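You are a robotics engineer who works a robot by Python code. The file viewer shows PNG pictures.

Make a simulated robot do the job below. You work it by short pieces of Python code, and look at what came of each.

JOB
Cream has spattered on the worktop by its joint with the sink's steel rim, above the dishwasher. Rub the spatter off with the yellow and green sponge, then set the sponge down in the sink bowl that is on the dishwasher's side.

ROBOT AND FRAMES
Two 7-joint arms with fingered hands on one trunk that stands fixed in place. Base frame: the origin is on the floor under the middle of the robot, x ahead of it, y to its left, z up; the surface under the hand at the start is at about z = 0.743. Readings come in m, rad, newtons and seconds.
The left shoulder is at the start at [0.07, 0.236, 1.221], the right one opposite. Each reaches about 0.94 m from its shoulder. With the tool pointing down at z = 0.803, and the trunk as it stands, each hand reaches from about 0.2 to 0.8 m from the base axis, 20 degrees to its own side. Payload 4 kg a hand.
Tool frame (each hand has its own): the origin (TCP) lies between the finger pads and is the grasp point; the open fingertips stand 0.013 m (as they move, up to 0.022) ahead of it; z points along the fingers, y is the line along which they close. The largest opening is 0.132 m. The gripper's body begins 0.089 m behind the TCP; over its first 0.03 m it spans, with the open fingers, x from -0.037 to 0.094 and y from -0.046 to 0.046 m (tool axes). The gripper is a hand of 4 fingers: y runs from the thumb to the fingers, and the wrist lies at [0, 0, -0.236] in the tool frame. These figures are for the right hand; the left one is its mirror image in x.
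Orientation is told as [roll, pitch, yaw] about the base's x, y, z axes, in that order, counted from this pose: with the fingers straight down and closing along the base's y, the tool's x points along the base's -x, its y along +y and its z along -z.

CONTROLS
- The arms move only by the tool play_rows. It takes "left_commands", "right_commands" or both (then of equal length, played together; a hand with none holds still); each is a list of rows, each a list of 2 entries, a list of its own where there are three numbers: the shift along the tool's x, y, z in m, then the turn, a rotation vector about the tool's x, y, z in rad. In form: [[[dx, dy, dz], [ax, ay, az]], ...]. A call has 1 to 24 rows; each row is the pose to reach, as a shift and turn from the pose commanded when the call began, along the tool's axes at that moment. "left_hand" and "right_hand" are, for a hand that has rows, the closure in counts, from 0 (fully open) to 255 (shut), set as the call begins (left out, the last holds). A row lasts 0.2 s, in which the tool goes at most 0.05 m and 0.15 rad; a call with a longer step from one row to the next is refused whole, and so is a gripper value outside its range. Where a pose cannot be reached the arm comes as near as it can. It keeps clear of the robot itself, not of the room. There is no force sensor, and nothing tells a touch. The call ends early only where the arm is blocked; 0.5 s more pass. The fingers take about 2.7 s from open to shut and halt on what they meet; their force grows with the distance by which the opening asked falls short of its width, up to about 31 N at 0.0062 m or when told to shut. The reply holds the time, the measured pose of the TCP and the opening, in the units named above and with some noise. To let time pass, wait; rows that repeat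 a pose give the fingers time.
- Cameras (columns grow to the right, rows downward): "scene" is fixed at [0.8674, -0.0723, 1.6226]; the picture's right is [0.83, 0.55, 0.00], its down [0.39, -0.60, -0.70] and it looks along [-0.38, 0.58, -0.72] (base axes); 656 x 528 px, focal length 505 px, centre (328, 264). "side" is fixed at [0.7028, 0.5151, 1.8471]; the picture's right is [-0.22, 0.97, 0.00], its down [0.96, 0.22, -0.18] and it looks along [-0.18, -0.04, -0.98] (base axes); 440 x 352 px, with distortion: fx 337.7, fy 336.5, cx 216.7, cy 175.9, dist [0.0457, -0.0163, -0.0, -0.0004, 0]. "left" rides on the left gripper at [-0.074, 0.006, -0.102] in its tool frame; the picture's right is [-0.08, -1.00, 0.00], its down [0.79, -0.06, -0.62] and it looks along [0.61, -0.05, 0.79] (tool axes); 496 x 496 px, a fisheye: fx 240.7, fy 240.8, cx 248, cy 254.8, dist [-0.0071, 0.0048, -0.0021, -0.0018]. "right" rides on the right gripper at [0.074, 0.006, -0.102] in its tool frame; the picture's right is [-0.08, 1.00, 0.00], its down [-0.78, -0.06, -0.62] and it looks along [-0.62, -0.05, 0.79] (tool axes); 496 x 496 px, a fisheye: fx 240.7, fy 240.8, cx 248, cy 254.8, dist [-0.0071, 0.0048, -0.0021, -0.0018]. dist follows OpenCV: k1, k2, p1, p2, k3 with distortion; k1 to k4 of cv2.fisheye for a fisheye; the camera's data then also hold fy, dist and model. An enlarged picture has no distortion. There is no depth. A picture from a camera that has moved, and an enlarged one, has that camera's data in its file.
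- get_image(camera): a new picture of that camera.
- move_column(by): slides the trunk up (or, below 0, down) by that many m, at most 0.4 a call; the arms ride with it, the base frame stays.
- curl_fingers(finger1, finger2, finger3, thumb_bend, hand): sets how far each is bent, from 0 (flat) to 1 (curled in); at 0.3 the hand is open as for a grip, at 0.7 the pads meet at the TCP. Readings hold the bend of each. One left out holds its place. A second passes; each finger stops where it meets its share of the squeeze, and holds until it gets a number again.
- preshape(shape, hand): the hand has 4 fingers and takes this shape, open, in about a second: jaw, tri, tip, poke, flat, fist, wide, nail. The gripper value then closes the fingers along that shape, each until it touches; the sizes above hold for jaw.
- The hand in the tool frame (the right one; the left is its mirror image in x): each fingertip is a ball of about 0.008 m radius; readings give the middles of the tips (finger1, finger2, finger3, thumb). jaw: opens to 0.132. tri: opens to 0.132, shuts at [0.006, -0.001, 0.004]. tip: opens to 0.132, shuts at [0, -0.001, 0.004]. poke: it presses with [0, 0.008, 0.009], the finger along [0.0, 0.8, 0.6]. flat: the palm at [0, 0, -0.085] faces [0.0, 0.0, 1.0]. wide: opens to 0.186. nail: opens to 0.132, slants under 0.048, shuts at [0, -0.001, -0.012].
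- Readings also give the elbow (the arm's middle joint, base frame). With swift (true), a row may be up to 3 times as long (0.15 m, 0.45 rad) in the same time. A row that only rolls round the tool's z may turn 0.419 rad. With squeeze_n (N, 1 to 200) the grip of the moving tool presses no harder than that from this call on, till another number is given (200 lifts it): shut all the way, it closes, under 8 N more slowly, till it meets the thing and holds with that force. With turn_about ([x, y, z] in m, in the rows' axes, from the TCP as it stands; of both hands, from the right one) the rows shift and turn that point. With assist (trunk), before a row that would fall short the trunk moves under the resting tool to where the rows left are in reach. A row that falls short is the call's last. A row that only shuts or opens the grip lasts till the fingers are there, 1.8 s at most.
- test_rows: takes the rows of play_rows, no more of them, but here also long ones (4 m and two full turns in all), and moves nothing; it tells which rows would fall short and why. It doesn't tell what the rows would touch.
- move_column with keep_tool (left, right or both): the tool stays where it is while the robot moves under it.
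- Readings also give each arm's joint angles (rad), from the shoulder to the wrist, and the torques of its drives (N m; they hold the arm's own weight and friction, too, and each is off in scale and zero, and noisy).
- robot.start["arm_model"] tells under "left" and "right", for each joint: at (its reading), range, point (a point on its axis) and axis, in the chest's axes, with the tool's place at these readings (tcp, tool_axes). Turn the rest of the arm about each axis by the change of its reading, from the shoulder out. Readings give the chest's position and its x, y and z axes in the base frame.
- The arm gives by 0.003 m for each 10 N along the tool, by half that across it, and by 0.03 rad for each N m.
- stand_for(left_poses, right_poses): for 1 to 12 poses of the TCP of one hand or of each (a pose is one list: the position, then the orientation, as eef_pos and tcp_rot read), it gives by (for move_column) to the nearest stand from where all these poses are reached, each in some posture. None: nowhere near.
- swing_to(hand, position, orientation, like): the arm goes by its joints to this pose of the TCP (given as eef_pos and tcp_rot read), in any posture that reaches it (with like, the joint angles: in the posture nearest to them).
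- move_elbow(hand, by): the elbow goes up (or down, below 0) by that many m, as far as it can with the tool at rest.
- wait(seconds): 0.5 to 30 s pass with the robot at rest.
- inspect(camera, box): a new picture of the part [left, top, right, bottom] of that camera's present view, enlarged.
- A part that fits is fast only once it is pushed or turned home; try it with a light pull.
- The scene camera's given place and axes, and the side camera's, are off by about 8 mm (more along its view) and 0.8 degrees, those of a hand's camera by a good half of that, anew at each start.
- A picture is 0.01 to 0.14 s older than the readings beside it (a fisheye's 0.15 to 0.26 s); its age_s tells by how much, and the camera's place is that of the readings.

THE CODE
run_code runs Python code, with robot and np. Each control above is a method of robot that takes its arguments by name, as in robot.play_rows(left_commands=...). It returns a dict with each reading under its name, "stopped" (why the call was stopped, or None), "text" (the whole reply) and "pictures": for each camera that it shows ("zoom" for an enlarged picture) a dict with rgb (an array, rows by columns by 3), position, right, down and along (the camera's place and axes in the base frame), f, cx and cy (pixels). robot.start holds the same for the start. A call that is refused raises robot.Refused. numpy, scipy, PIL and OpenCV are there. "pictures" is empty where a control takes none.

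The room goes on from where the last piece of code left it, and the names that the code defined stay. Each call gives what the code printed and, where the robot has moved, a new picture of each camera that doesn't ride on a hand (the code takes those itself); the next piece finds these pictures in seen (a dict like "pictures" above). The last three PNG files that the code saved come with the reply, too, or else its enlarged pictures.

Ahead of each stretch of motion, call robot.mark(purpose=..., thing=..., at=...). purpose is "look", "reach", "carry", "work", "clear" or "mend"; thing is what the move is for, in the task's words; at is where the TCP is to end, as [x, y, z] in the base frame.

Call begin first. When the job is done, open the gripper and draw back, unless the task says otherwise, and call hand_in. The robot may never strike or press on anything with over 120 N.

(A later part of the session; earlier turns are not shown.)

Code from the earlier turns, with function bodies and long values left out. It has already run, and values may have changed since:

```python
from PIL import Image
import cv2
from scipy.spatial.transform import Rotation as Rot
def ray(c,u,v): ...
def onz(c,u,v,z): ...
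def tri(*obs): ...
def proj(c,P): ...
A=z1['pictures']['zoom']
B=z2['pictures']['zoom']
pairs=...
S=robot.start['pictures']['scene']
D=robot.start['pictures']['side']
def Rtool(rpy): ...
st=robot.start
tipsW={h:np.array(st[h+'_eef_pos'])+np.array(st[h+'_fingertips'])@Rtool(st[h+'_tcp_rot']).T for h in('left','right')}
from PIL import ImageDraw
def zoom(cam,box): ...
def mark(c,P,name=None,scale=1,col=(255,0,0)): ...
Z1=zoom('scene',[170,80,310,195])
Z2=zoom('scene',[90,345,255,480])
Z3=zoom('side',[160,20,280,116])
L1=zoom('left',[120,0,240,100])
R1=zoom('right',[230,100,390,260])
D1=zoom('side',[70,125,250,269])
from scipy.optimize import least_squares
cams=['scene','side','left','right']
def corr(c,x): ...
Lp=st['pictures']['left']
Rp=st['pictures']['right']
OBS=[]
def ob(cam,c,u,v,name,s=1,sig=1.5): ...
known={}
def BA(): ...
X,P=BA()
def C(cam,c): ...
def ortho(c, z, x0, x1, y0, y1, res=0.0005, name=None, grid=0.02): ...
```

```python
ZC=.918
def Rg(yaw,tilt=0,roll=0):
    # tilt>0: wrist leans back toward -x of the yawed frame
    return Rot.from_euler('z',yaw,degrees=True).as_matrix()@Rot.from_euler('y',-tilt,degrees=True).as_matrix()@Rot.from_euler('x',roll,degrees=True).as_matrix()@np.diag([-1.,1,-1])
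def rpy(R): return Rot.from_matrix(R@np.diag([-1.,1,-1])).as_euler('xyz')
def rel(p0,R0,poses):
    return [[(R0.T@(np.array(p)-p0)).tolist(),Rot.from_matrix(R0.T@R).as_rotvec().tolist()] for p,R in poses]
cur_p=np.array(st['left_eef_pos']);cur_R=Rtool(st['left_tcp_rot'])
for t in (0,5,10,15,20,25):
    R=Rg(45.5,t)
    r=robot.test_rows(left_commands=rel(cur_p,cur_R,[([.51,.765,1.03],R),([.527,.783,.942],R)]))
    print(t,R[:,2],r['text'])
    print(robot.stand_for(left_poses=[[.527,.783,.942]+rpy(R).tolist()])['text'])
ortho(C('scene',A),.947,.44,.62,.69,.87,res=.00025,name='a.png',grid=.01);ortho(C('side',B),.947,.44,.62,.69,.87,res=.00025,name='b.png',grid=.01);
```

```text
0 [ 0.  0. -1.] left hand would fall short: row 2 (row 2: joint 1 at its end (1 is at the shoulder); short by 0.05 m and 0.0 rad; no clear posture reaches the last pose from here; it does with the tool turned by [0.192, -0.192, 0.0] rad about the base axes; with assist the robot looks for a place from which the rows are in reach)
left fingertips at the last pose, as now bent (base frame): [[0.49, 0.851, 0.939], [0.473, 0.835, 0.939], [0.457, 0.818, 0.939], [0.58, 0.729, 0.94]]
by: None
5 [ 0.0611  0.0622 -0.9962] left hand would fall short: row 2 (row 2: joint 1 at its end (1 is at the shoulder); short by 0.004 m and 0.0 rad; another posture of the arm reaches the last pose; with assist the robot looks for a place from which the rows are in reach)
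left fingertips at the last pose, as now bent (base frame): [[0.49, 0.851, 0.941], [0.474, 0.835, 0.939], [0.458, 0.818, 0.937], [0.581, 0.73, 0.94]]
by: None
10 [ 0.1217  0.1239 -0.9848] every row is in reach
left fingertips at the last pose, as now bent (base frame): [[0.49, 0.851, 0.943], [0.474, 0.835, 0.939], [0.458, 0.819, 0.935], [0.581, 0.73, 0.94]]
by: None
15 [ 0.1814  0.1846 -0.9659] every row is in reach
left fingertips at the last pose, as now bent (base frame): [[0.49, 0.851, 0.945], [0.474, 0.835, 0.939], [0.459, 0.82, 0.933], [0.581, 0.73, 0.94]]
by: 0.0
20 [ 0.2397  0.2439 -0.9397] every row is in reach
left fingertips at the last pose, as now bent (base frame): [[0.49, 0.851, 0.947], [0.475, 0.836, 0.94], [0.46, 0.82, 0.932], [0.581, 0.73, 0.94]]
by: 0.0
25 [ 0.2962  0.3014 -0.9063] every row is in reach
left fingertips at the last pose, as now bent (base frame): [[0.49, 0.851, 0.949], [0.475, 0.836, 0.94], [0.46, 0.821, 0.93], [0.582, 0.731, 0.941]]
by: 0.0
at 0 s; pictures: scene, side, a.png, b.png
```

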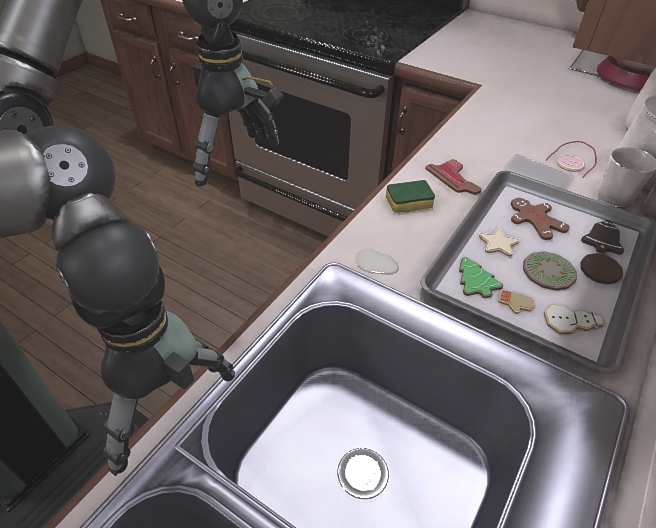

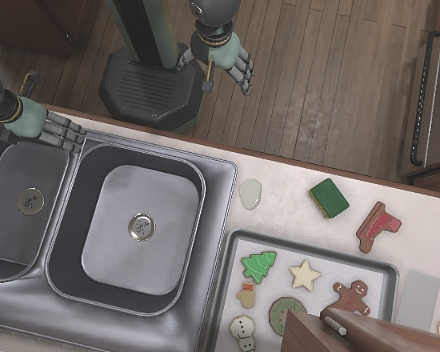

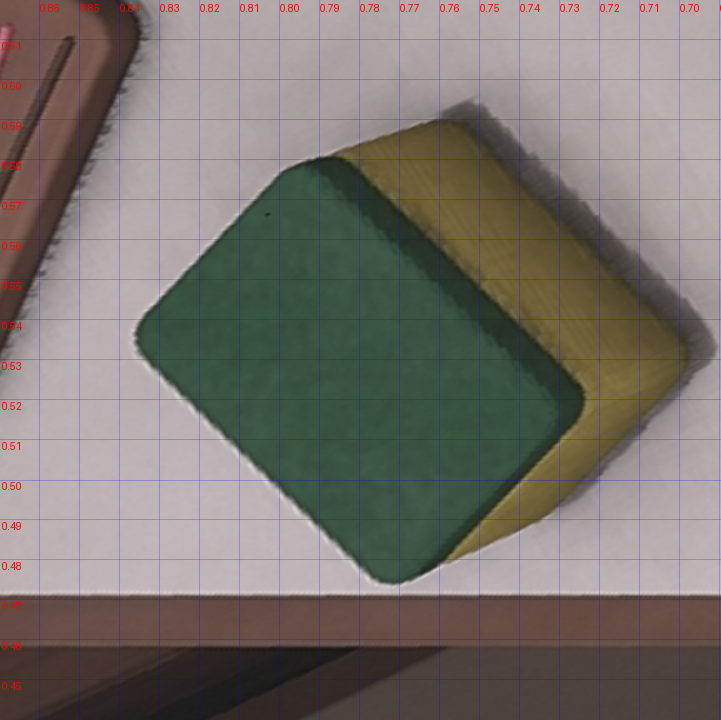

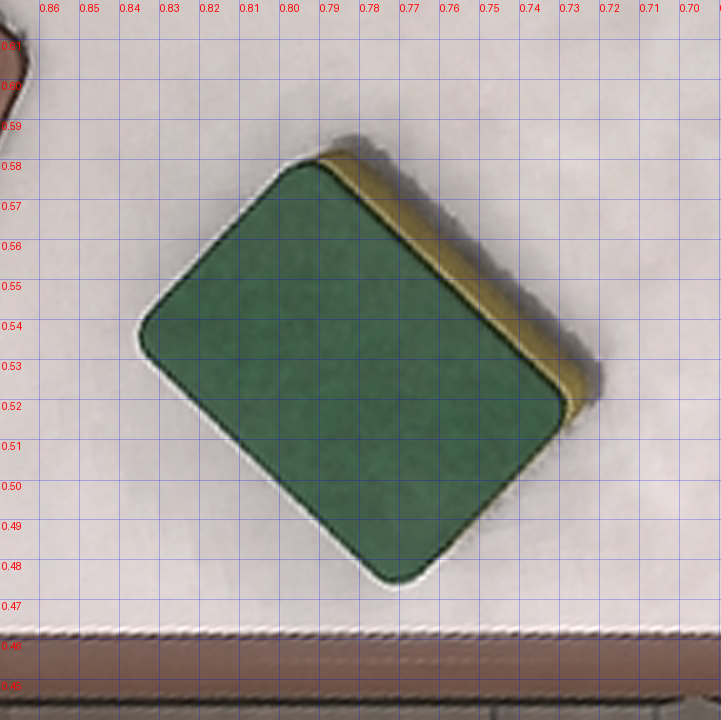

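```python
for t in (10,12,14):
  for wy,sy in ((90,45),(90,90),(0,0)):
    R=Rg(46.8,t);Rw=Rg(wy,t);Rs=Rg(sy,t)
    poses=[([.515,.77,1.03],R),([.525,.780,.948],R),([.525,.77,1.0],R),([.59,.58,.98],Rw),([.595,.58,.945],Rw),([.50,.58,.945],Rw),([.595,.58,.945],Rw),([.58,.58,1.01],Rw),([.63,.34,1.0],Rs),([.63,.34,.77],Rs),([.60,.34,1.1],Rs)]
    r=robot.test_rows(left_commands=rel(cur_p,cur_R,poses))
    print(t,wy,sy,r['text'].split('\n')[0])
ortho(C('side',D1),.743,.46,.98,.04,.56,res=.0006,name='a.png');ortho(C('side',D),.922,.42,1.0,-.04,.60,res=.0007,name='b.png');
```

```text
10 90 45 left hand would fall short: row 10, 11 (row 10: joint 1, 2 at its end (1 is at the shoulder); short by 0.104 m and 0.0 rad; another posture of the arm reaches the last pose; with assist the robot looks for a place from which the rows are in reach)
10 90 90 left hand would fall short: row 9, 10, 11 (row 9: joint 2, 5 at its end (1 is at the shoulder); short by 0.027 m and 0.0 rad; another posture of the arm reaches the last pose; with assist the robot looks for a place from which the rows are in reach)
10 0 0 left hand would fall short: row 10, 11 (row 10: joint 1, 2 at its end (1 is at the shoulder); short by 0.058 m and 0.0 rad; another posture of the arm reaches the last pose; with assist the robot looks for a place from which the rows are in reach)
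12 90 45 left hand would fall short: row 10, 11 (row 10: joint 1, 2 at its end (1 is at the shoulder); short by 0.104 m and 0.0 rad; another posture of the arm reaches the last pose; with assist the robot looks for a place from which the rows are in reach)
12 90 90 left hand would fall short: row 9, 10, 11 (row 9: joint 2, 5 at its end (1 is at the shoulder); short by 0.039 m and 0.0 rad; another posture of the arm reaches the last pose; with assist the robot looks for a place from which the rows are in reach)
12 0 0 left hand would fall short: row 10 (row 10: joint 1, 2 at its end (1 is at the shoulder); short by 0.05 m and 0.0 rad; another posture of the arm reaches the last pose; with assist the robot looks for a place from which the rows are in reach)
14 90 45 left hand would fall short: row 10, 11 (row 10: joint 1, 2 at its end (1 is at the shoulder); short by 0.102 m and 0.0 rad; another posture of the arm reaches the last pose; with assist the robot looks for a place from which the rows are in reach)
14 90 90 left hand would fall short: row 9, 10, 11 (row 9: joint 2, 5 at its end (1 is at the shoulder); short by 0.05 m and 0.0 rad; another posture of the arm reaches the last pose; with assist the robot looks for a place from which the rows are in reach)
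14 0 0 left hand would fall short: row 10 (row 10: joint 1, 2 at its end (1 is at the shoulder); short by 0.042 m and 0.0 rad; another posture of the arm reaches the last pose; with assist the robot looks for a place from which the rows are in reach)
at 0 s; pictures: scene, side, a.png, b.png
```

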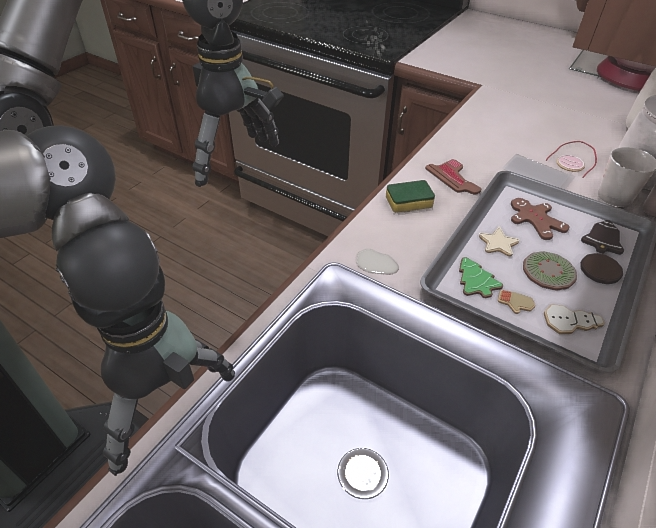

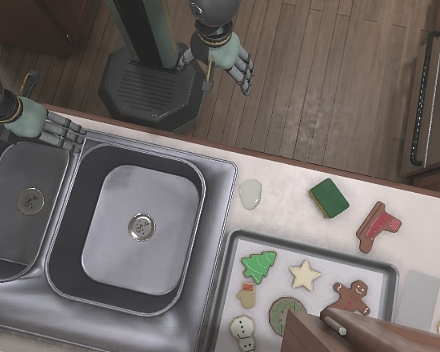

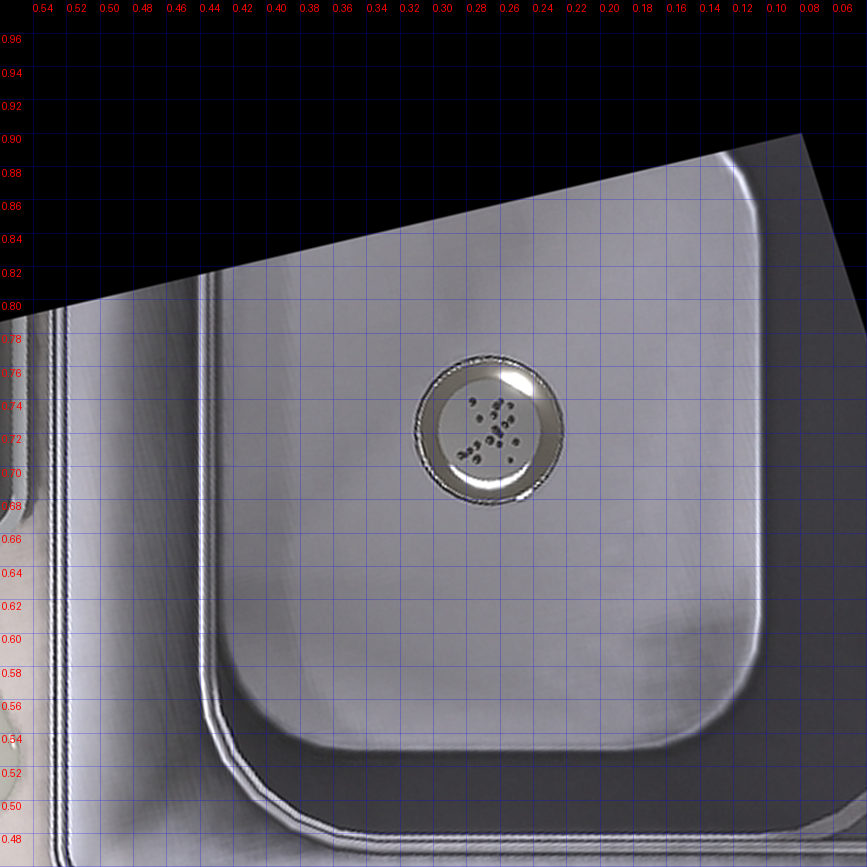

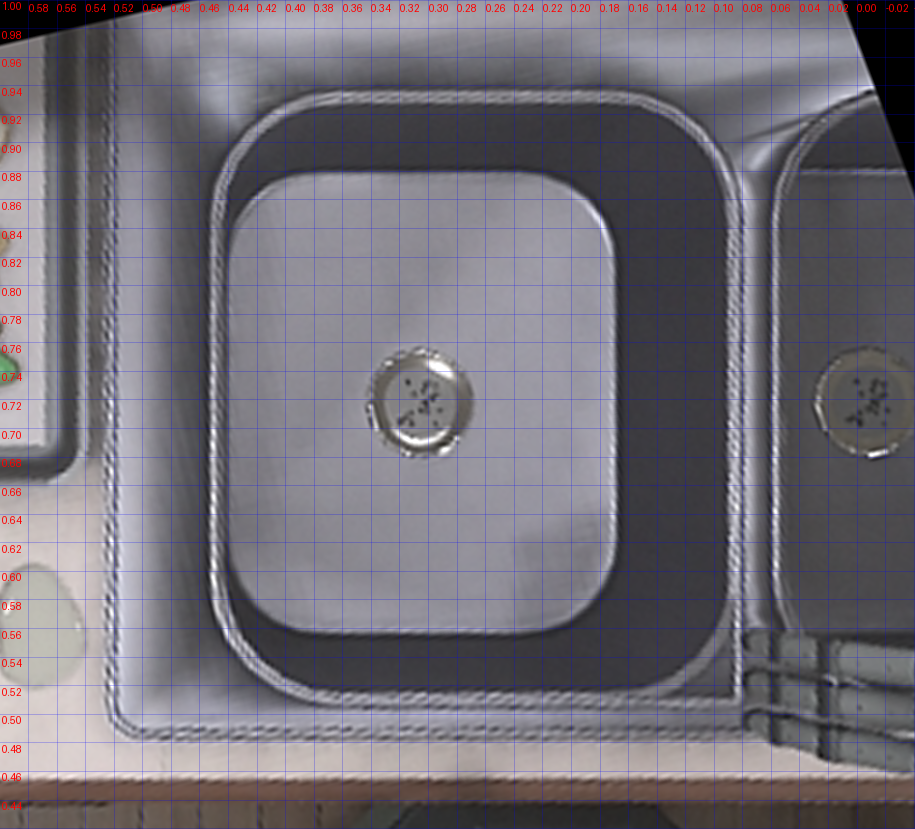

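```python
AM=st['arm_model']['left'];q0=np.array(AM['at']);RNG=np.array(AM['range'])
PT=np.array(AM['point']);AX=np.array(AM['axis']);AX/=np.linalg.norm(AX,axis=1)[:,None]
CH=np.array(st['chest position']);CHR=np.array(st['chest axes']).T
def fk(q,dz=0):
    Rm=np.eye(3);t=np.zeros(3);pts=[]
    for i in range(7):
        pts.append(Rm@PT[i]+t)
        Ri=Rot.from_rotvec(AX[i]*(q[i]-q0[i])).as_matrix()
        t=Rm@(PT[i]-Ri@PT[i])+t;Rm=Rm@Ri
    p=Rm@np.array(AM['tcp'])+t;R=Rm@np.array(AM['tool_axes']).T
    o=CH+[0,0,dz]
    return CHR@p+o,CHR@R,np.array(pts)@CHR.T+o
print(fk(q0))
def ik(p,R,qi,dz=0,w=.003):
    def f(q):
        a,b,_=fk(q,dz)
        return np.r_[a-p,.3*Rot.from_matrix(R.T@b).as_rotvec(),w*(q-qi)]
    s=least_squares(f,np.clip(qi,RNG[:,0]+.03,RNG[:,1]-.03),bounds=(RNG[:,0]+.02,RNG[:,1]-.02),max_nfev=60)
    return s.x,np.linalg.norm(s.fun[:6])
rng=np.random.default_rng(0)
tests={'pre':([.515,.77,1.03],Rg(46.8,12)),'grasp':([.525,.78,.948],Rg(46.8,12)),'w90':([.595,.58,.945],Rg(90,12)),'w0':([.595,.57,.945],Rg(0,12)),'sink45':([.63,.34,.77],Rg(45,12)),'sink0':([.63,.34,.77],Rg(0,12))}
for k,(p,R) in tests.items():
    print(k);sols=[]
    for i in range(14):
        q,e=ik(np.array(p),R,rng.uniform(RNG[:,0],RNG[:,1]),w=.001)
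        if e<.002: sols.append(q)
    for q in sorted(sols,key=lambda q:q[0]): print('  ',np.round(q,2),np.round(fk(q)[2][3],2))
```

```text
(array([0.3549, 0.4289, 1.1684]), array([[-1.    ,  0.0002,  0.0018],
       [ 0.0002,  1.    ,  0.001 ],
       [-0.0018,  0.001 , -1.    ]]), array([[0.0696, 0.1628, 1.2208],
       [0.0696, 0.2361, 1.2207],
       [0.0584, 0.3118, 1.2914],
       [0.0625, 0.4855, 1.4645],
       [0.3243, 0.3809, 1.4592],
       [0.3543, 0.4287, 1.4047],
       [0.3545, 0.4288, 1.3497]]))
pre
   [-0.88  2.49 -0.82  0.96  0.53  0.89 -1.23] [0.29 0.46 1.37]
   [-0.79  2.27 -0.07  0.87 -0.81  0.83 -2.28] [0.25 0.5  1.35]
   [-0.76  2.31 -0.21  0.93 -0.64  0.87 -2.13] [0.25 0.5  1.37]
   [ 1.38  0.97  0.3   0.33 -1.4  -1.68  2.76] [0.26 0.53 1.22]
   [ 1.98  0.91 -2.45  0.34 -1.4   0.56 -2.89] [0.29 0.5  1.29]
   [ 2.02  0.69  1.99  0.62  1.22  0.66 -0.61] [0.3  0.48 1.32]
   [ 2.05  0.94 -2.55  0.46 -1.34  0.58 -2.8 ] [0.28 0.51 1.3 ]
   [ 2.37  0.7   2.55  1.02  0.04  0.92 -1.6 ] [0.27 0.47 1.38]
grasp
   [-1.01  2.38 -0.53  0.9   0.18  0.85 -1.49] [0.29 0.49 1.33]
   [-1.    2.37 -0.51  0.91  0.16  0.85 -1.51] [0.29 0.49 1.33]
   [-0.98  2.34 -0.4   0.91 -0.04  0.85 -1.67] [0.28 0.49 1.33]
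   [ 0.84  0.73  0.59  0.9  -0.17 -1.75  1.64] [0.27 0.48 1.07]
   [ 0.86  0.73  0.46  0.88  0.34 -1.74  1.23] [0.28 0.48 1.08]
   [ 0.88  0.76  0.65  0.83 -0.56 -1.73  1.97] [0.27 0.49 1.09]
   [ 1.05  0.91  0.45  0.51 -1.09 -1.56  2.49] [0.26 0.52 1.14]
   [ 1.89  0.73  2.23  0.64  0.96  0.69 -0.79] [0.3  0.49 1.28]
   [ 2.07  0.73  2.47  0.86  0.48  0.82 -1.24] [0.3  0.48 1.32]
   [ 2.11  0.75  2.55  0.89  0.32  0.84 -1.38] [0.29 0.49 1.32]
   [ 2.11  0.75  2.55  0.89  0.32  0.84 -1.38] [0.29 0.49 1.32]
w90
   [-0.97  2.55  0.13  1.18 -0.81  0.64 -1.05] [0.33 0.43 1.36]
   [1.68 0.08 1.66 0.97 1.36 0.24 0.48] [0.41 0.3  1.25]
   [ 1.85  0.84 -2.1   0.92 -1.45  0.13 -1.52] [0.32 0.48 1.28]
   [ 1.85  0.84 -2.1   0.92 -1.45  0.13 -1.52] [0.31 0.48 1.28]
   [ 1.92  0.82 -2.27  0.97 -1.37  0.23 -1.47] [0.32 0.47 1.29]
   [ 2.    0.78 -2.46  1.02 -1.27  0.35 -1.39] [0.32 0.47 1.31]
   [ 2.08  0.2   2.44  1.25  0.45  0.73 -0.17] [0.38 0.32 1.36]
w0
   [-0.8   2.55 -0.25  1.38 -0.1   0.64 -2.27] [0.29 0.44 1.4 ]
   [-0.8   2.55 -0.25  1.38 -0.1   0.64 -2.27] [0.29 0.44 1.4 ]
sink45
   [ 0.44  0.16 -0.03  1.43  0.12 -1.72  2.21] [0.24 0.29 0.92]
   [ 0.44  0.17 -0.04  1.43  0.17 -1.72  2.17] [0.24 0.29 0.92]
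   [ 0.44  0.17 -0.06  1.43  0.24 -1.72  2.12] [0.25 0.29 0.93]
   [ 0.49  0.2  -0.2   1.37  0.74 -1.73  1.74] [0.26 0.3  0.93]
   [ 0.5   0.2  -0.23  1.35  0.82 -1.74  1.68] [0.26 0.3  0.94]
   [ 0.52  0.11  0.24  1.33 -0.91 -1.74  2.98] [0.27 0.28 0.94]
   [ 1.63 -0.38  2.19  1.36  0.79  0.12 -0.26] [0.4  0.13 1.22]
   [ 1.63 -0.38  2.19  1.36  0.79  0.12 -0.26] [0.4  0.13 1.22]
   [ 1.68  0.57 -2.3   1.33 -0.93  0.03 -1.56] [0.37 0.4  1.23]
   [ 1.79 -0.24  2.55  1.41  0.48  0.25 -0.49] [0.41 0.17 1.27]
sink0
   [ 0.44  0.03  0.3   1.46 -0.32 -1.69  1.58] [0.24 0.26 0.92]
   [ 0.45  0.09  0.06  1.43  0.62 -1.7   0.88] [0.25 0.27 0.92]
   [ 0.49  0.11 -0.02  1.37  0.94 -1.71  0.62] [0.26 0.27 0.93]
   [ 1.06  0.77 -1.14  1.27 -1.3  -0.43 -2.82] [0.31 0.46 1.1 ]
   [ 1.09 -0.38  1.17  1.22  1.41 -0.62 -0.66] [0.37 0.13 1.08]
   [ 1.5   0.78 -1.94  1.36 -0.98 -0.08 -2.55] [0.34 0.46 1.19]
   [ 1.79  0.61 -2.53  1.43 -0.62  0.13 -2.27] [0.36 0.42 1.26]
   [ 1.8  -0.15  2.55  1.43  0.61  0.14 -1.34] [0.41 0.2  1.27]
at 0 s; pictures: none, as the robot has not moved
```

```python
def margin_ik(p,R,dz,qi):
    mid=RNG.mean(1);half=(RNG[:,1]-RNG[:,0])/2
    def f(q):
        a,b,_=fk(q,dz)
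        m=np.minimum(q-RNG[:,0],RNG[:,1]-q)
        return np.r_[a-p,.3*Rot.from_matrix(R.T@b).as_rotvec(),.01*np.maximum(0,.35-m)]
    s=least_squares(f,qi,bounds=(RNG[:,0]+.01,RNG[:,1]-.01),max_nfev=80)
    q=s.x
    return np.round(q,2),round(np.linalg.norm(s.fun[:6]),4),round(np.minimum(q-RNG[:,0],RNG[:,1]-q).min(),2)
qi=np.array([-.9,2.4,-.2,1.1,-.1,.7,-1.8])
for dz in (0,-.06,-.12):
    print('dz',dz)
    print(' grasp',margin_ik(np.array([.525,.78,.948]),Rg(46.8,12),dz,qi))
    for yaw in (0,90):
        for x in (.5,.6): print(' wipe',yaw,x,margin_ik(np.array([x,.58,.945]),Rg(yaw,12),dz,qi))
for dz in (-.08,-.12,-.15):
    for yaw in (-20,0,30,60):
        for xy in ((.63,.33),(.66,.35)):
            print(dz,yaw,xy,margin_ik(np.array([*xy,.772]),Rg(yaw,12),dz,qi))
```

```text
dz 0
 grasp (array([-0.97,  2.28, -0.19,  0.88, -0.38,  0.83, -1.94]), np.float64(0.0001), np.float64(0.18))
 wipe 0 0.5 (array([-0.44,  2.22, -0.17,  1.66, -0.61,  0.43, -2.65]), np.float64(0.0), np.float64(0.35))
 wipe 0 0.6 (array([-0.85,  2.29,  0.2 ,  1.27, -0.69,  0.57, -2.68]), np.float64(0.0001), np.float64(0.27))
 wipe 90 0.5 (array([-0.72,  2.22,  0.27,  1.55, -1.11,  0.29, -1.17]), np.float64(0.0), np.float64(0.35))
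 wipe 90 0.6 (array([-1.06,  2.46,  0.39,  1.07, -1.06,  0.53, -1.25]), np.float64(0.0002), np.float64(0.1))
dz -0.06
 grasp (array([-0.88,  2.29, -0.15,  0.83, -0.59,  0.9 , -2.12]), np.float64(0.0001), np.float64(0.27))
 wipe 0 0.5 (array([-0.32,  2.25, -0.17,  1.65, -0.73,  0.52, -2.69]), np.float64(0.0), np.float64(0.31))
 wipe 0 0.6 (array([-0.74,  2.33,  0.17,  1.26, -0.78,  0.65, -2.72]), np.float64(0.0001), np.float64(0.23))
 wipe 90 0.5 (array([-0.59,  2.28,  0.2 ,  1.54, -1.16,  0.39, -1.2 ]), np.float64(0.0), np.float64(0.28))
 wipe 90 0.6 (array([-0.96,  2.49,  0.37,  1.05, -1.16,  0.6 , -1.32]), np.float64(0.0002), np.float64(0.08))
dz -0.12
 grasp (array([-0.85,  2.34, -0.15,  0.72, -0.75,  1.01, -2.25]), np.float64(0.0001), np.float64(0.23))
 wipe 0 0.5 (array([-0.23,  2.3 , -0.13,  1.61, -0.85,  0.61, -2.74]), np.float64(0.0), np.float64(0.26))
 wipe 0 0.6 (array([-0.65,  2.4 ,  0.12,  1.22, -0.83,  0.76, -2.74]), np.float64(0.0001), np.float64(0.17))
 wipe 90 0.5 (array([-0.49,  2.36,  0.15,  1.51, -1.21,  0.51, -1.25]), np.float64(0.0001), np.float64(0.2))
 wipe 90 0.6 (array([-0.88,  2.56,  0.3 ,  0.98, -1.23,  0.71, -1.4 ]), np.float64(0.0003), np.float64(0.01))
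-0.08 -20 (0.63, 0.33) (array([-1.13,  2.5 ,  0.55,  1.53, -0.65,  0.27, -2.58]), np.float64(0.0002), np.float64(0.02))
-0.08 -20 (0.66, 0.35) (array([-1.14,  2.56,  0.47,  1.41, -0.56,  0.37, -2.58]), np.float64(0.005), np.float64(0.01))
-0.08 0 (0.63, 0.33) (array([-1.14,  2.52,  0.58,  1.55, -0.71,  0.19, -2.22]), np.float64(0.0002), np.float64(0.01))
-0.08 0 (0.66, 0.35) (array([-1.14,  2.56,  0.51,  1.44, -0.64,  0.28, -2.24]), np.float64(0.0083), np.float64(0.01))
-0.08 30 (0.63, 0.33) (array([-1.14,  2.56,  0.61,  1.56, -0.81,  0.15, -1.67]), np.float64(0.0104), np.float64(0.01))
-0.08 30 (0.66, 0.35) (array([-1.14,  2.56,  0.57,  1.48, -0.76,  0.2 , -1.73]), np.float64(0.0222), np.float64(0.01))
-0.08 60 (0.63, 0.33) (array([-1.14,  2.56,  0.65,  1.56, -0.91,  0.15, -1.17]), np.float64(0.0307), np.float64(0.01))
-0.08 60 (0.66, 0.35) (array([-1.14,  2.56,  0.61,  1.48, -0.87,  0.19, -1.23]), np.float64(0.042), np.float64(0.01))
-0.12 -20 (0.63, 0.33) (array([-1.06,  2.47,  0.6 ,  1.56, -0.74,  0.3 , -2.6 ]), np.float64(0.0002), np.float64(0.09))
-0.12 -20 (0.66, 0.35) (array([-1.11,  2.52,  0.58,  1.4 , -0.71,  0.39, -2.66]), np.float64(0.0002), np.float64(0.04))
-0.12 0 (0.63, 0.33) (array([-1.07,  2.49,  0.63,  1.58, -0.81,  0.22, -2.24]), np.float64(0.0002), np.float64(0.08))
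-0.12 0 (0.66, 0.35) (array([-1.12,  2.53,  0.61,  1.42, -0.78,  0.31, -2.3 ]), np.float64(0.0002), np.float64(0.04))
-0.12 30 (0.63, 0.33) (array([-1.11,  2.55,  0.68,  1.54, -0.93,  0.19, -1.71]), np.float64(0.0002), np.float64(0.02))
-0.12 30 (0.66, 0.35) (array([-1.14,  2.56,  0.68,  1.42, -0.91,  0.23, -1.79]), np.float64(0.0067), np.float64(0.01))
-0.12 60 (0.63, 0.33) (array([-1.14,  2.56,  0.75,  1.52, -1.06,  0.18, -1.22]), np.float64(0.0162), np.float64(0.01))
-0.12 60 (0.66, 0.35) (array([-1.14,  2.56,  0.72,  1.43, -1.01,  0.22, -1.29]), np.float64(0.0277), np.float64(0.01))
-0.15 -20 (0.63, 0.33) (array([-1.02,  2.45,  0.64,  1.57, -0.81,  0.32, -2.62]), np.float64(0.0001), np.float64(0.12))
-0.15 -20 (0.66, 0.35) (array([-1.05,  2.5 ,  0.6 ,  1.41, -0.77,  0.41, -2.67]), np.float64(0.0002), np.float64(0.06))
-0.15 0 (0.63, 0.33) (array([-1.03,  2.47,  0.67,  1.59, -0.88,  0.25, -2.26]), np.float64(0.0001), np.float64(0.1))
-0.15 0 (0.66, 0.35) (array([-1.07,  2.51,  0.65,  1.43, -0.85,  0.33, -2.33]), np.float64(0.0002), np.float64(0.05))
-0.15 30 (0.63, 0.33) (array([-1.07,  2.53,  0.72,  1.55, -1.  ,  0.21, -1.73]), np.float64(0.0002), np.float64(0.03))
-0.15 30 (0.66, 0.35) (array([-1.13,  2.56,  0.74,  1.39, -1.01,  0.26, -1.83]), np.float64(0.0002), np.float64(0.01))
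-0.15 60 (0.63, 0.33) (array([-1.14,  2.56,  0.84,  1.47, -1.17,  0.19, -1.26]), np.float64(0.0078), np.float64(0.01))
-0.15 60 (0.66, 0.35) (array([-1.14,  2.56,  0.8 ,  1.38, -1.12,  0.23, -1.34]), np.float64(0.0197), np.float64(0.01))
at 0 s; pictures: none, as the robot has not moved
```

```python
from scipy.spatial.transform import Slerp
from scipy.special import comb
cmd={'p':cur_p.copy(),'R':np.diag([-1.,1,-1])}
def bez(ctrl,R0,R1,n,rot=(0,1)):
    ctrl=np.array(ctrl,float);m=len(ctrl)-1
    t=np.linspace(0,1,400)
    Bz=sum(comb(m,i)*(t**i*(1-t)**(m-i))[:,None]*ctrl[i] for i in range(m+1))
    s=np.r_[0,np.cumsum(np.linalg.norm(np.diff(Bz,axis=0),axis=1))];s/=max(s[-1],1e-9)
    v=np.minimum(1,np.minimum(np.arange(1,n+1)/2.5,np.arange(n,0,-1)/3.));u=np.cumsum(v)/v.sum()
    sl=Slerp([0,1],Rot.from_matrix([R0,R1]))
    return [(np.array([np.interp(a,s,Bz[:,k]) for k in range(3)]),sl(np.clip((a-rot[0])/(rot[1]-rot[0]),0,1)).as_matrix()) for a in u]
LOG=[]
def show(r):
    p=np.array(r['left_eef_pos']);R=Rtool(r['left_tcp_rot'])
    print('t',r['time'],'stopped',r['stopped'],'p',p,'p-cmd',p-cmd['p'],'rot err',Rot.from_matrix(R@cmd['R'].T).as_rotvec(),'w',r['left_gripper_width'])
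    print(' q',r['left_joint angles'],'tau',r['left_joint torques'],'chest',r['chest position'])
    print(' tips',(p+np.array(r['left_fingertips'])@R.T).round(4).tolist(),'bend',r['left_bend'])
    LOG.append((r,cmd['p'].copy(),cmd['R'].copy()))
def play(poses,**kw):
    rows=rel(cmd['p'],cmd['R'],poses)
    r=robot.play_rows(left_commands=rows,**kw)
    cmd['p'],cmd['R']=np.array(poses[-1][0],float),poses[-1][1]
    show(r)
    ln=[l for l in r['text'].split('\n') if not l.startswith(('left_','right_','chest','time','trunk travel'))]
    if ln: print(ln)
    return r
def test(poses):
    return robot.test_rows(left_commands=rel(cmd['p'],cmd['R'],poses))['text'].split('\n')[0]
RG=Rg(46.8,12)
pre=np.array([.517,.772,1.005])
path=bez([cmd['p'],[.49,.73,1.14],pre],cmd['R'],RG,13,rot=(0,.85))
print(max(np.linalg.norm(a[0]-b[0]) for a,b in zip(path,path[1:])))
t=test(path);print(t)
if 'every row' in t:
    robot.mark(purpose='reach',thing='yellow and green sponge',at=[.525,.78,.949])
    r=play(path,left_hand=45)
    H1=robot.get_image(camera='left')['pictures']['left']
    Image.fromarray(H1['rgb']).resize((992,992),Image.LANCZOS).save('a.png')
```

```text
0.038353410571449094
every row is in reach
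t 3.8 stopped None p [0.5152 0.7703 1.0036] p-cmd [-0.0018 -0.0017 -0.0014] rot err [ 0.0005 -0.0018 -0.001 ] w 0.1075
 q [-0.801, 2.225, -0.007, 0.894, -0.841, 0.752, -2.302] tau [15.0, 14.37, 4.03, -7.22, 0.35, -0.12, 0.1] chest [0.0038, 0.0039, 1.2212]
 tips [[0.4866, 0.8303, 1.0027], [0.47, 0.8139, 0.9988], [0.4554, 0.797, 0.9938], [0.562, 0.7268, 0.9999]] bend [0.37, 0.37, 0.37, 0.38]
["left joints allow a turn about the tool's z of: [2.269, -5.76]"]
at 4 s; pictures: scene, side, a.png
```

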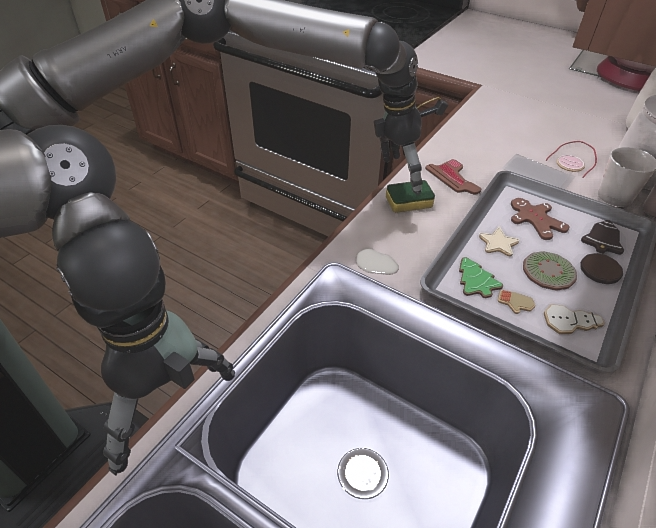

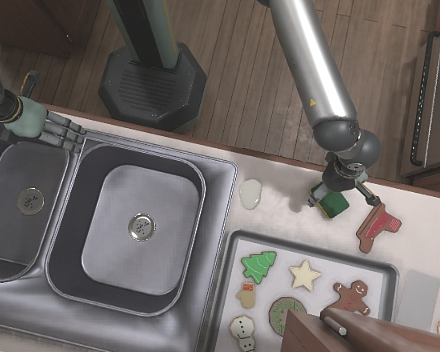

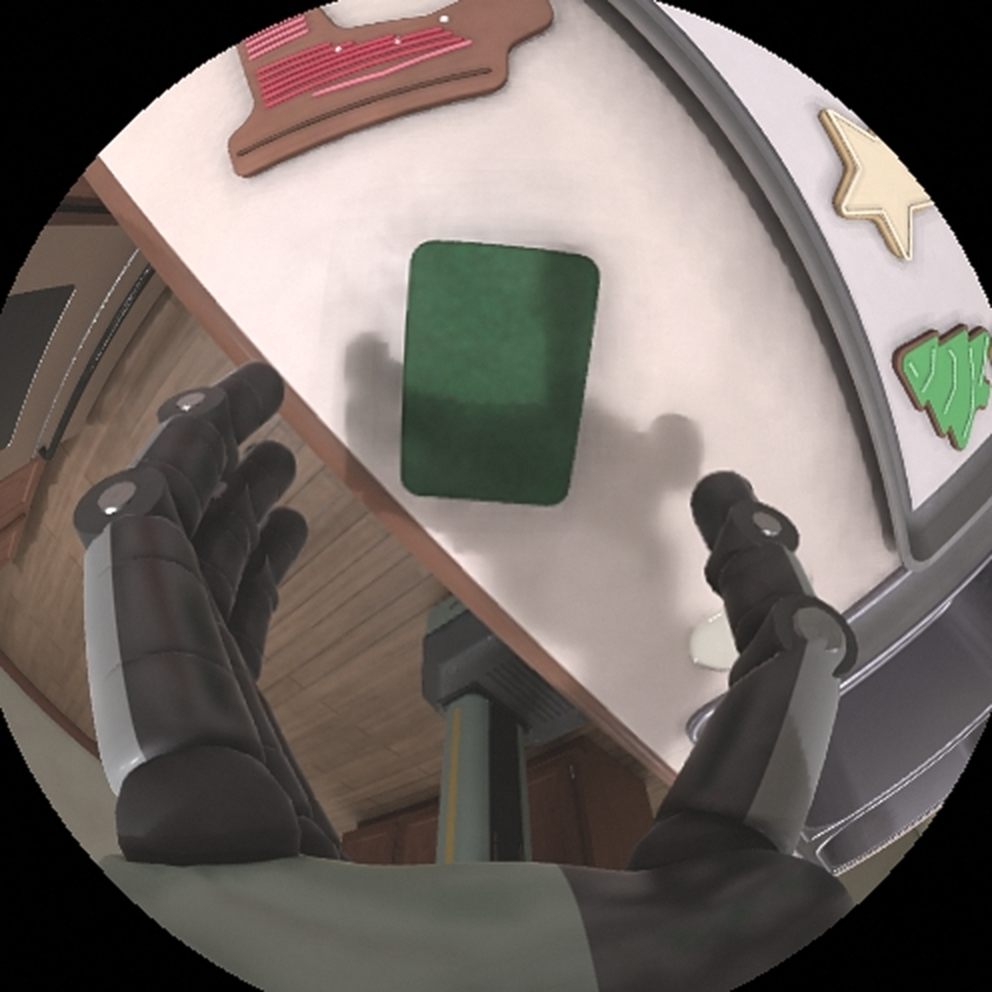

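```python
H1z=zoom('left',[180,100,320,270])
ortho(C('left',H1z),.949,.44,.62,.69,.87,res=.00025,name='a.png',grid=.01)
ortho(C('left',H1),.918,.42,.72,.46,.96,name='b.png')
Zs=zoom('scene',[365,130,465,220])
rr=LOG[-1][0];tw=np.array(rr['left_eef_pos'])+np.array(rr['left_fingertips'])@Rtool(rr['left_tcp_rot']).T
print(rr['left_fingertips'])
print(mark(C('scene',Zs),tw,'c.png'))
```

```text
[[-0.0234, 0.0619, 0.0059], [0.0003, 0.0628, 0.0048], [0.0231, 0.0618, 0.005], [0.0004, -0.0639, 0.0038]]
[[282.1372 137.0822]
 [221.088  152.2465]
 [164.213  172.2958]
 [340.0026 350.012 ]]
at 4 s; pictures: a.png, b.png, c.png
```

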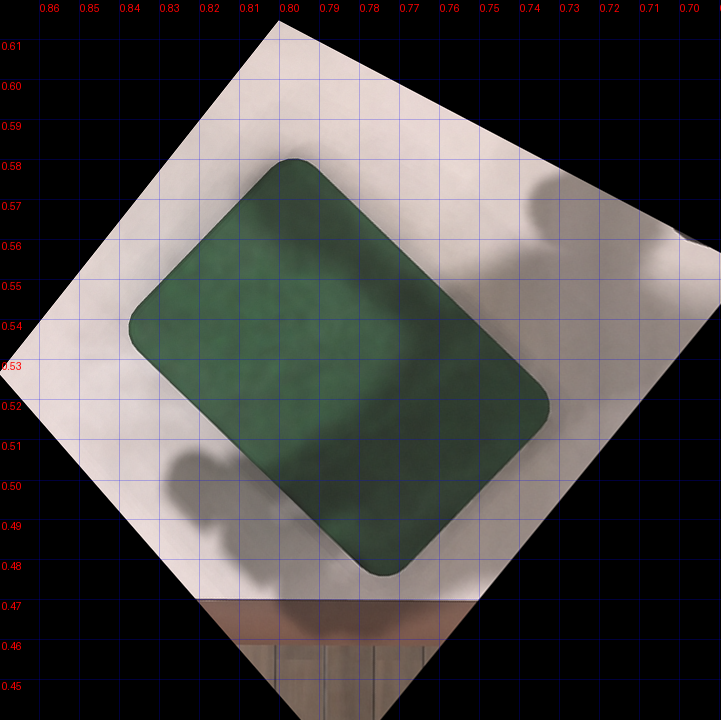

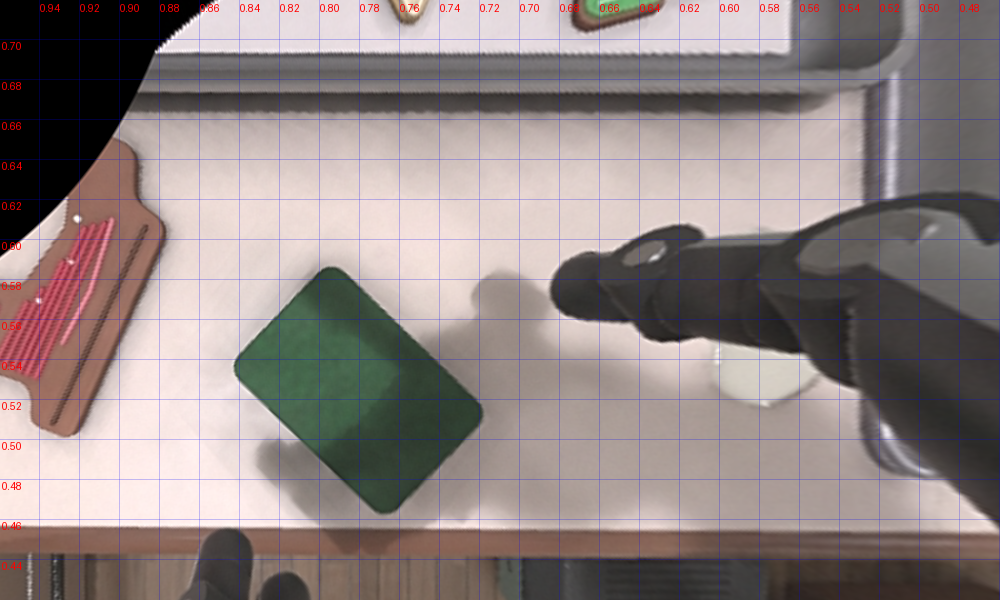

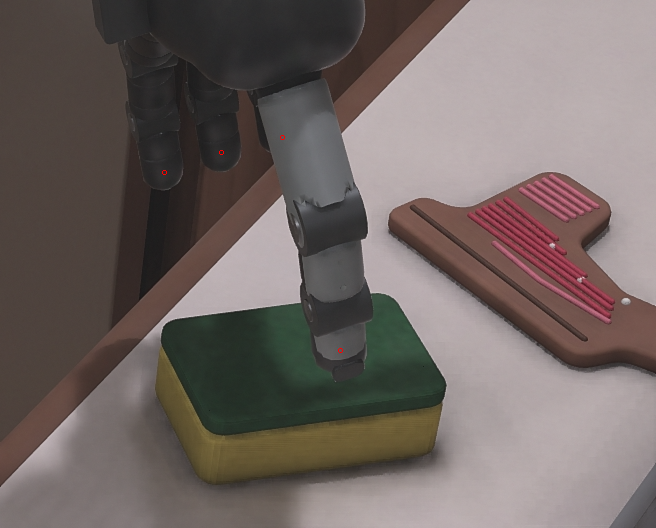

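```python
cmd['p']=cmd['p']+np.array([-.0015,-.0015,-.0012])
G=np.array([.5268,.7832,.943])
path=bez([cmd['p'],G+[-.002,-.002,.025],G],cmd['R'],RG,4)
t=test(path);print(t)
if 'every row' in t:
    robot.mark(purpose='reach',thing='yellow and green sponge',at=G.tolist())
    r=play(path)
    if r['stopped'] is None:
        r=play([(G,RG)],left_hand=255,squeeze_n=20)
    H2=robot.get_image(camera='left')['pictures']['left']
    Image.fromarray(H2['rgb']).resize((992,992),Image.LANCZOS).save('a.png')
    Zs=zoom('scene',[370,145,460,225]);Image.fromarray(Zs['rgb']).save('b.png')
```

```text
every row is in reach
t 5.1 stopped None p [0.5267 0.7837 0.9445] p-cmd [-0.0001  0.0005  0.0015] rot err [-0.001  -0.0004 -0.001 ] w 0.1075
 q [-1.018, 2.21, 0.059, 0.791, -0.693, 0.773, -2.222] tau [16.38, 10.04, 3.2, -6.96, 0.33, -0.23, 0.05] chest [0.0042, 0.0041, 1.2212]
 tips [[0.4981, 0.8437, 0.9435], [0.4814, 0.8272, 0.9397], [0.4669, 0.8103, 0.9348], [0.5735, 0.7402, 0.9408]] bend [0.37, 0.37, 0.37, 0.38]
["left joints allow a turn about the tool's z of: [1.92, -5.411]"]
t 7.6 stopped None p [0.5263 0.7838 0.9446] p-cmd [-0.0005  0.0006  0.0016] rot err [ 0.0005 -0.0018 -0.001 ] w 0.0525
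 q [-1.016, 2.208, 0.059, 0.792, -0.693, 0.771, -2.222] tau [16.42, 11.22, 3.54, -6.8, 0.3, -0.03, 0.08] chest [0.004, 0.004, 1.2212]
 tips [[0.5215, 0.8203, 0.9445], [0.5061, 0.8037, 0.9405], [0.4895, 0.7892, 0.9348], [0.5565, 0.7559, 0.9419]] bend [0.57, 0.57, 0.57, 0.51]
["left joints allow a turn about the tool's z of: [1.92, -5.411]"]
at 8 s; pictures: scene, side, a.png, b.png
```

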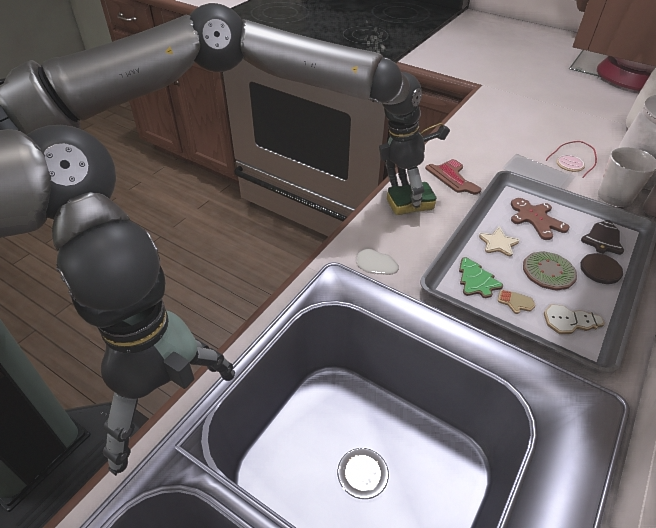

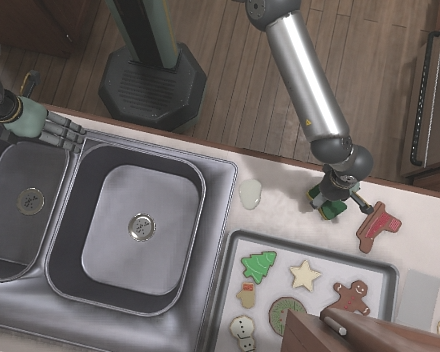

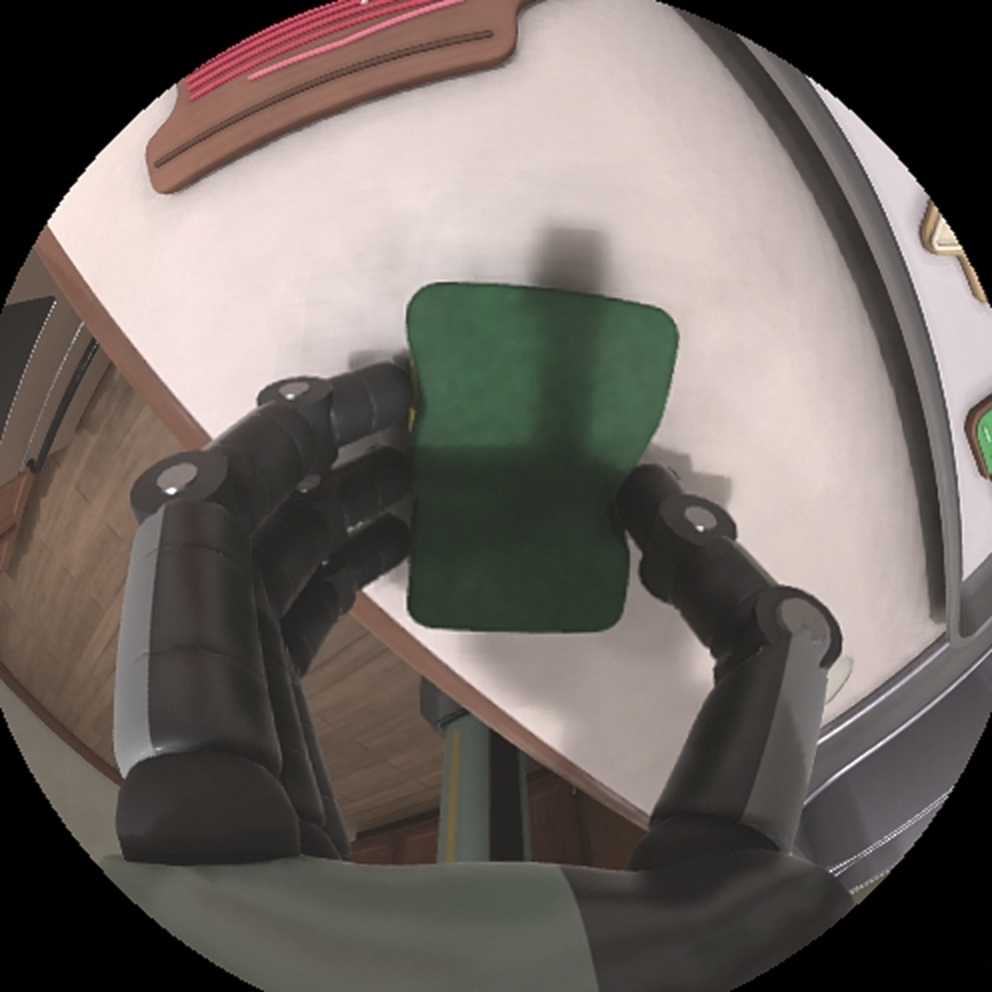

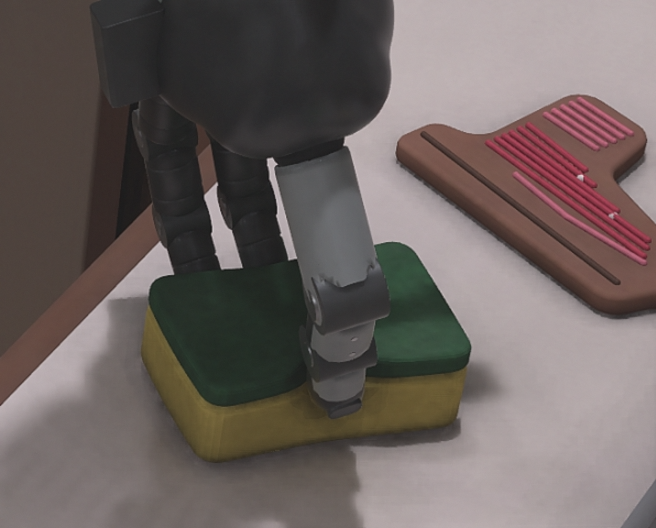

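```python
rr=LOG[-1][0];pG=np.array(rr['left_eef_pos']);RGm=Rtool(rr['left_tcp_rot'])
cH=C('left',H2)
Ry=Rot.from_euler('z',46.8,degrees=True).as_matrix()
edge={'far L':(440,283),'far R':(660,307),'near L':(425,627),'near R':(600,632),'side L far':(407,320),'side L near':(408,600),'side R far':(678,335),'side R near':(624,600)}
for k,(u,v) in edge.items():
    print(k,Ry.T@(onz(cH,u/2-.25,v/2-.25,.948)-pG))
ortho(cH,.948,.44,.62,.69,.87,res=.00025,name='a.png',grid=.01)
Zr=zoom('scene',[325,235,425,315]);Image.fromarray(Zr['rgb']).save('b.png')
Zr2=zoom('side',[222,168,282,216]);Image.fromarray(Zr2['rgb']).resize((880,704),Image.LANCZOS).save('c.png')
```

```text
far L [0.051  0.0156 0.0034]
far R [ 0.051  -0.035   0.0034]
near L [-0.0439  0.0169  0.0034]
near R [-0.0431 -0.0361  0.0034]
side L far [0.0422 0.0226 0.0034]
side L near [-0.0342  0.0218  0.0034]
side R far [ 0.0451 -0.0405  0.0034]
side R near [-0.0306 -0.0409  0.0034]
at 8 s; pictures: a.png, b.png, c.png
```

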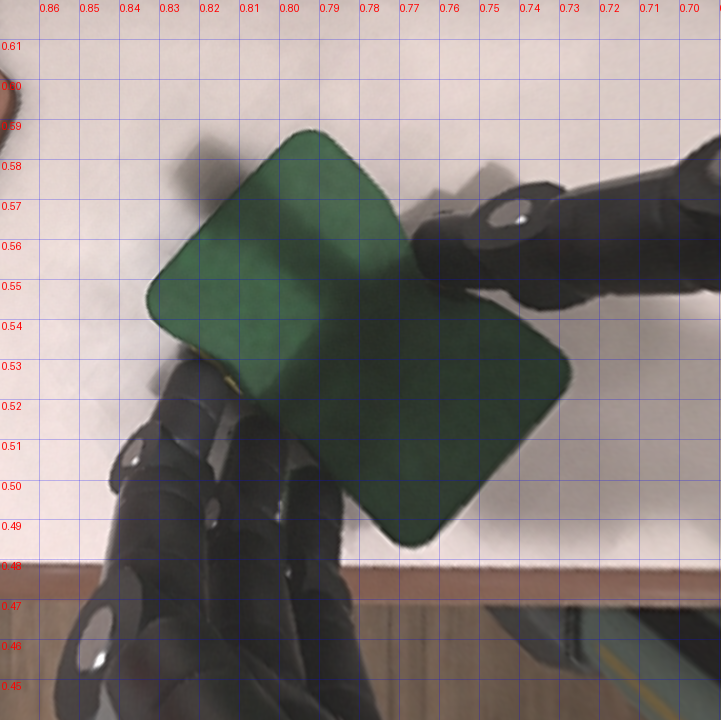

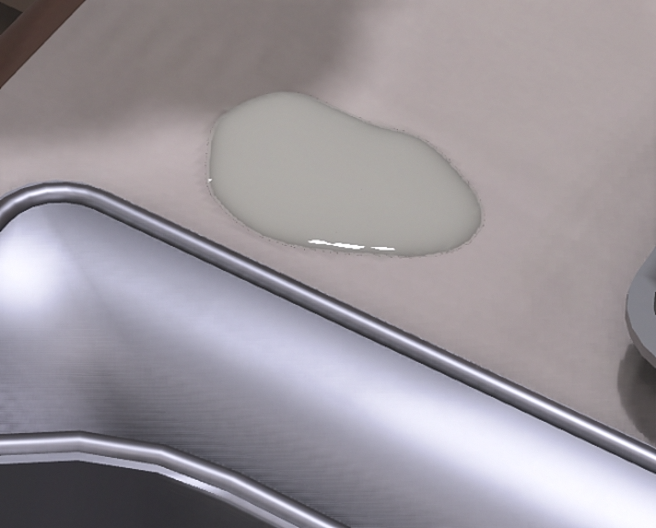

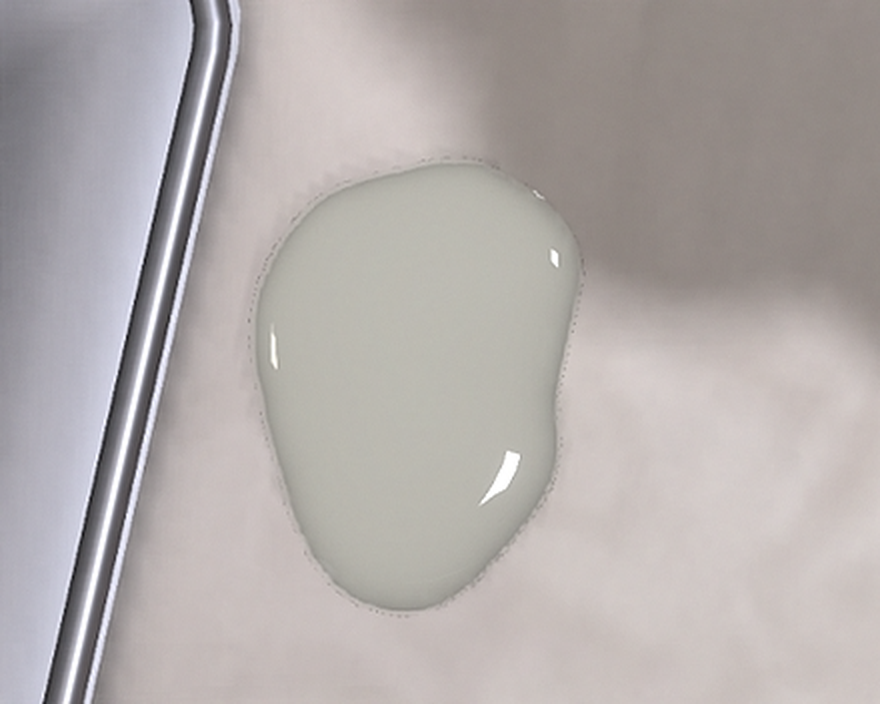

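```python
RW=Rg(90,12);YW=.5765;ZW=.9385
W0=np.array([.487,YW,ZW])
path=bez([G,G+[0,-.005,.06],[.50,.66,1.0],[W0[0],YW,1.01],W0+[0,0,.002]],RG,RW,11,rot=(.1,.8))+[(W0,RW)]
print(np.array([p for p,_ in path]))
t=test(path+[(np.array([.592,YW,ZW]),RW)]);print(t)
if 'every row' in t:
    robot.mark(purpose='carry',thing='sponge to the cream spatter',at=W0.tolist())
    r=play(path)
    H3=robot.get_image(camera='left')['pictures']['left']
    Image.fromarray(H3['rgb']).resize((992,992),Image.LANCZOS).save('a.png')
    Zs=zoom('scene',[305,205,425,305]);Image.fromarray(Zs['rgb']).save('b.png')
```

```text
[[0.5264 0.7806 0.954 ]
 [0.5237 0.7667 0.9715]
 [0.5186 0.742  0.9844]
 [0.5131 0.715  0.9916]
 [0.5075 0.6874 0.9952]
 [0.502  0.6594 0.9959]
 [0.4967 0.6316 0.9934]
 [0.4918 0.6048 0.9855]
 [0.4881 0.5834 0.9677]
 [0.4871 0.5771 0.95  ]
 [0.487  0.5765 0.9405]
 [0.487  0.5765 0.9385]]
every row is in reach
t 10.7 stopped None p [0.4884 0.5757 0.9434] p-cmd [ 0.0014 -0.0008  0.0049] rot err [ 0.0036 -0.0059  0.0029] w 0.02
 q [-0.688, 2.14, 0.312, 1.611, -1.178, 0.211, -1.168] tau [10.35, 9.92, 6.26, -1.69, 0.55, 0.58, -0.02] chest [0.0029, 0.0024, 1.2221]
 tips [[0.4928, 0.5992, 0.9448], [0.4905, 0.5764, 0.9392], [0.4908, 0.5541, 0.934], [0.5256, 0.5762, 0.9405]] bend [0.75, 0.74, 0.74, 0.52]
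["left joints allow a turn about the tool's z of: [2.094, -4.189]"]
at 11 s; pictures: scene, side, a.png, b.png
```

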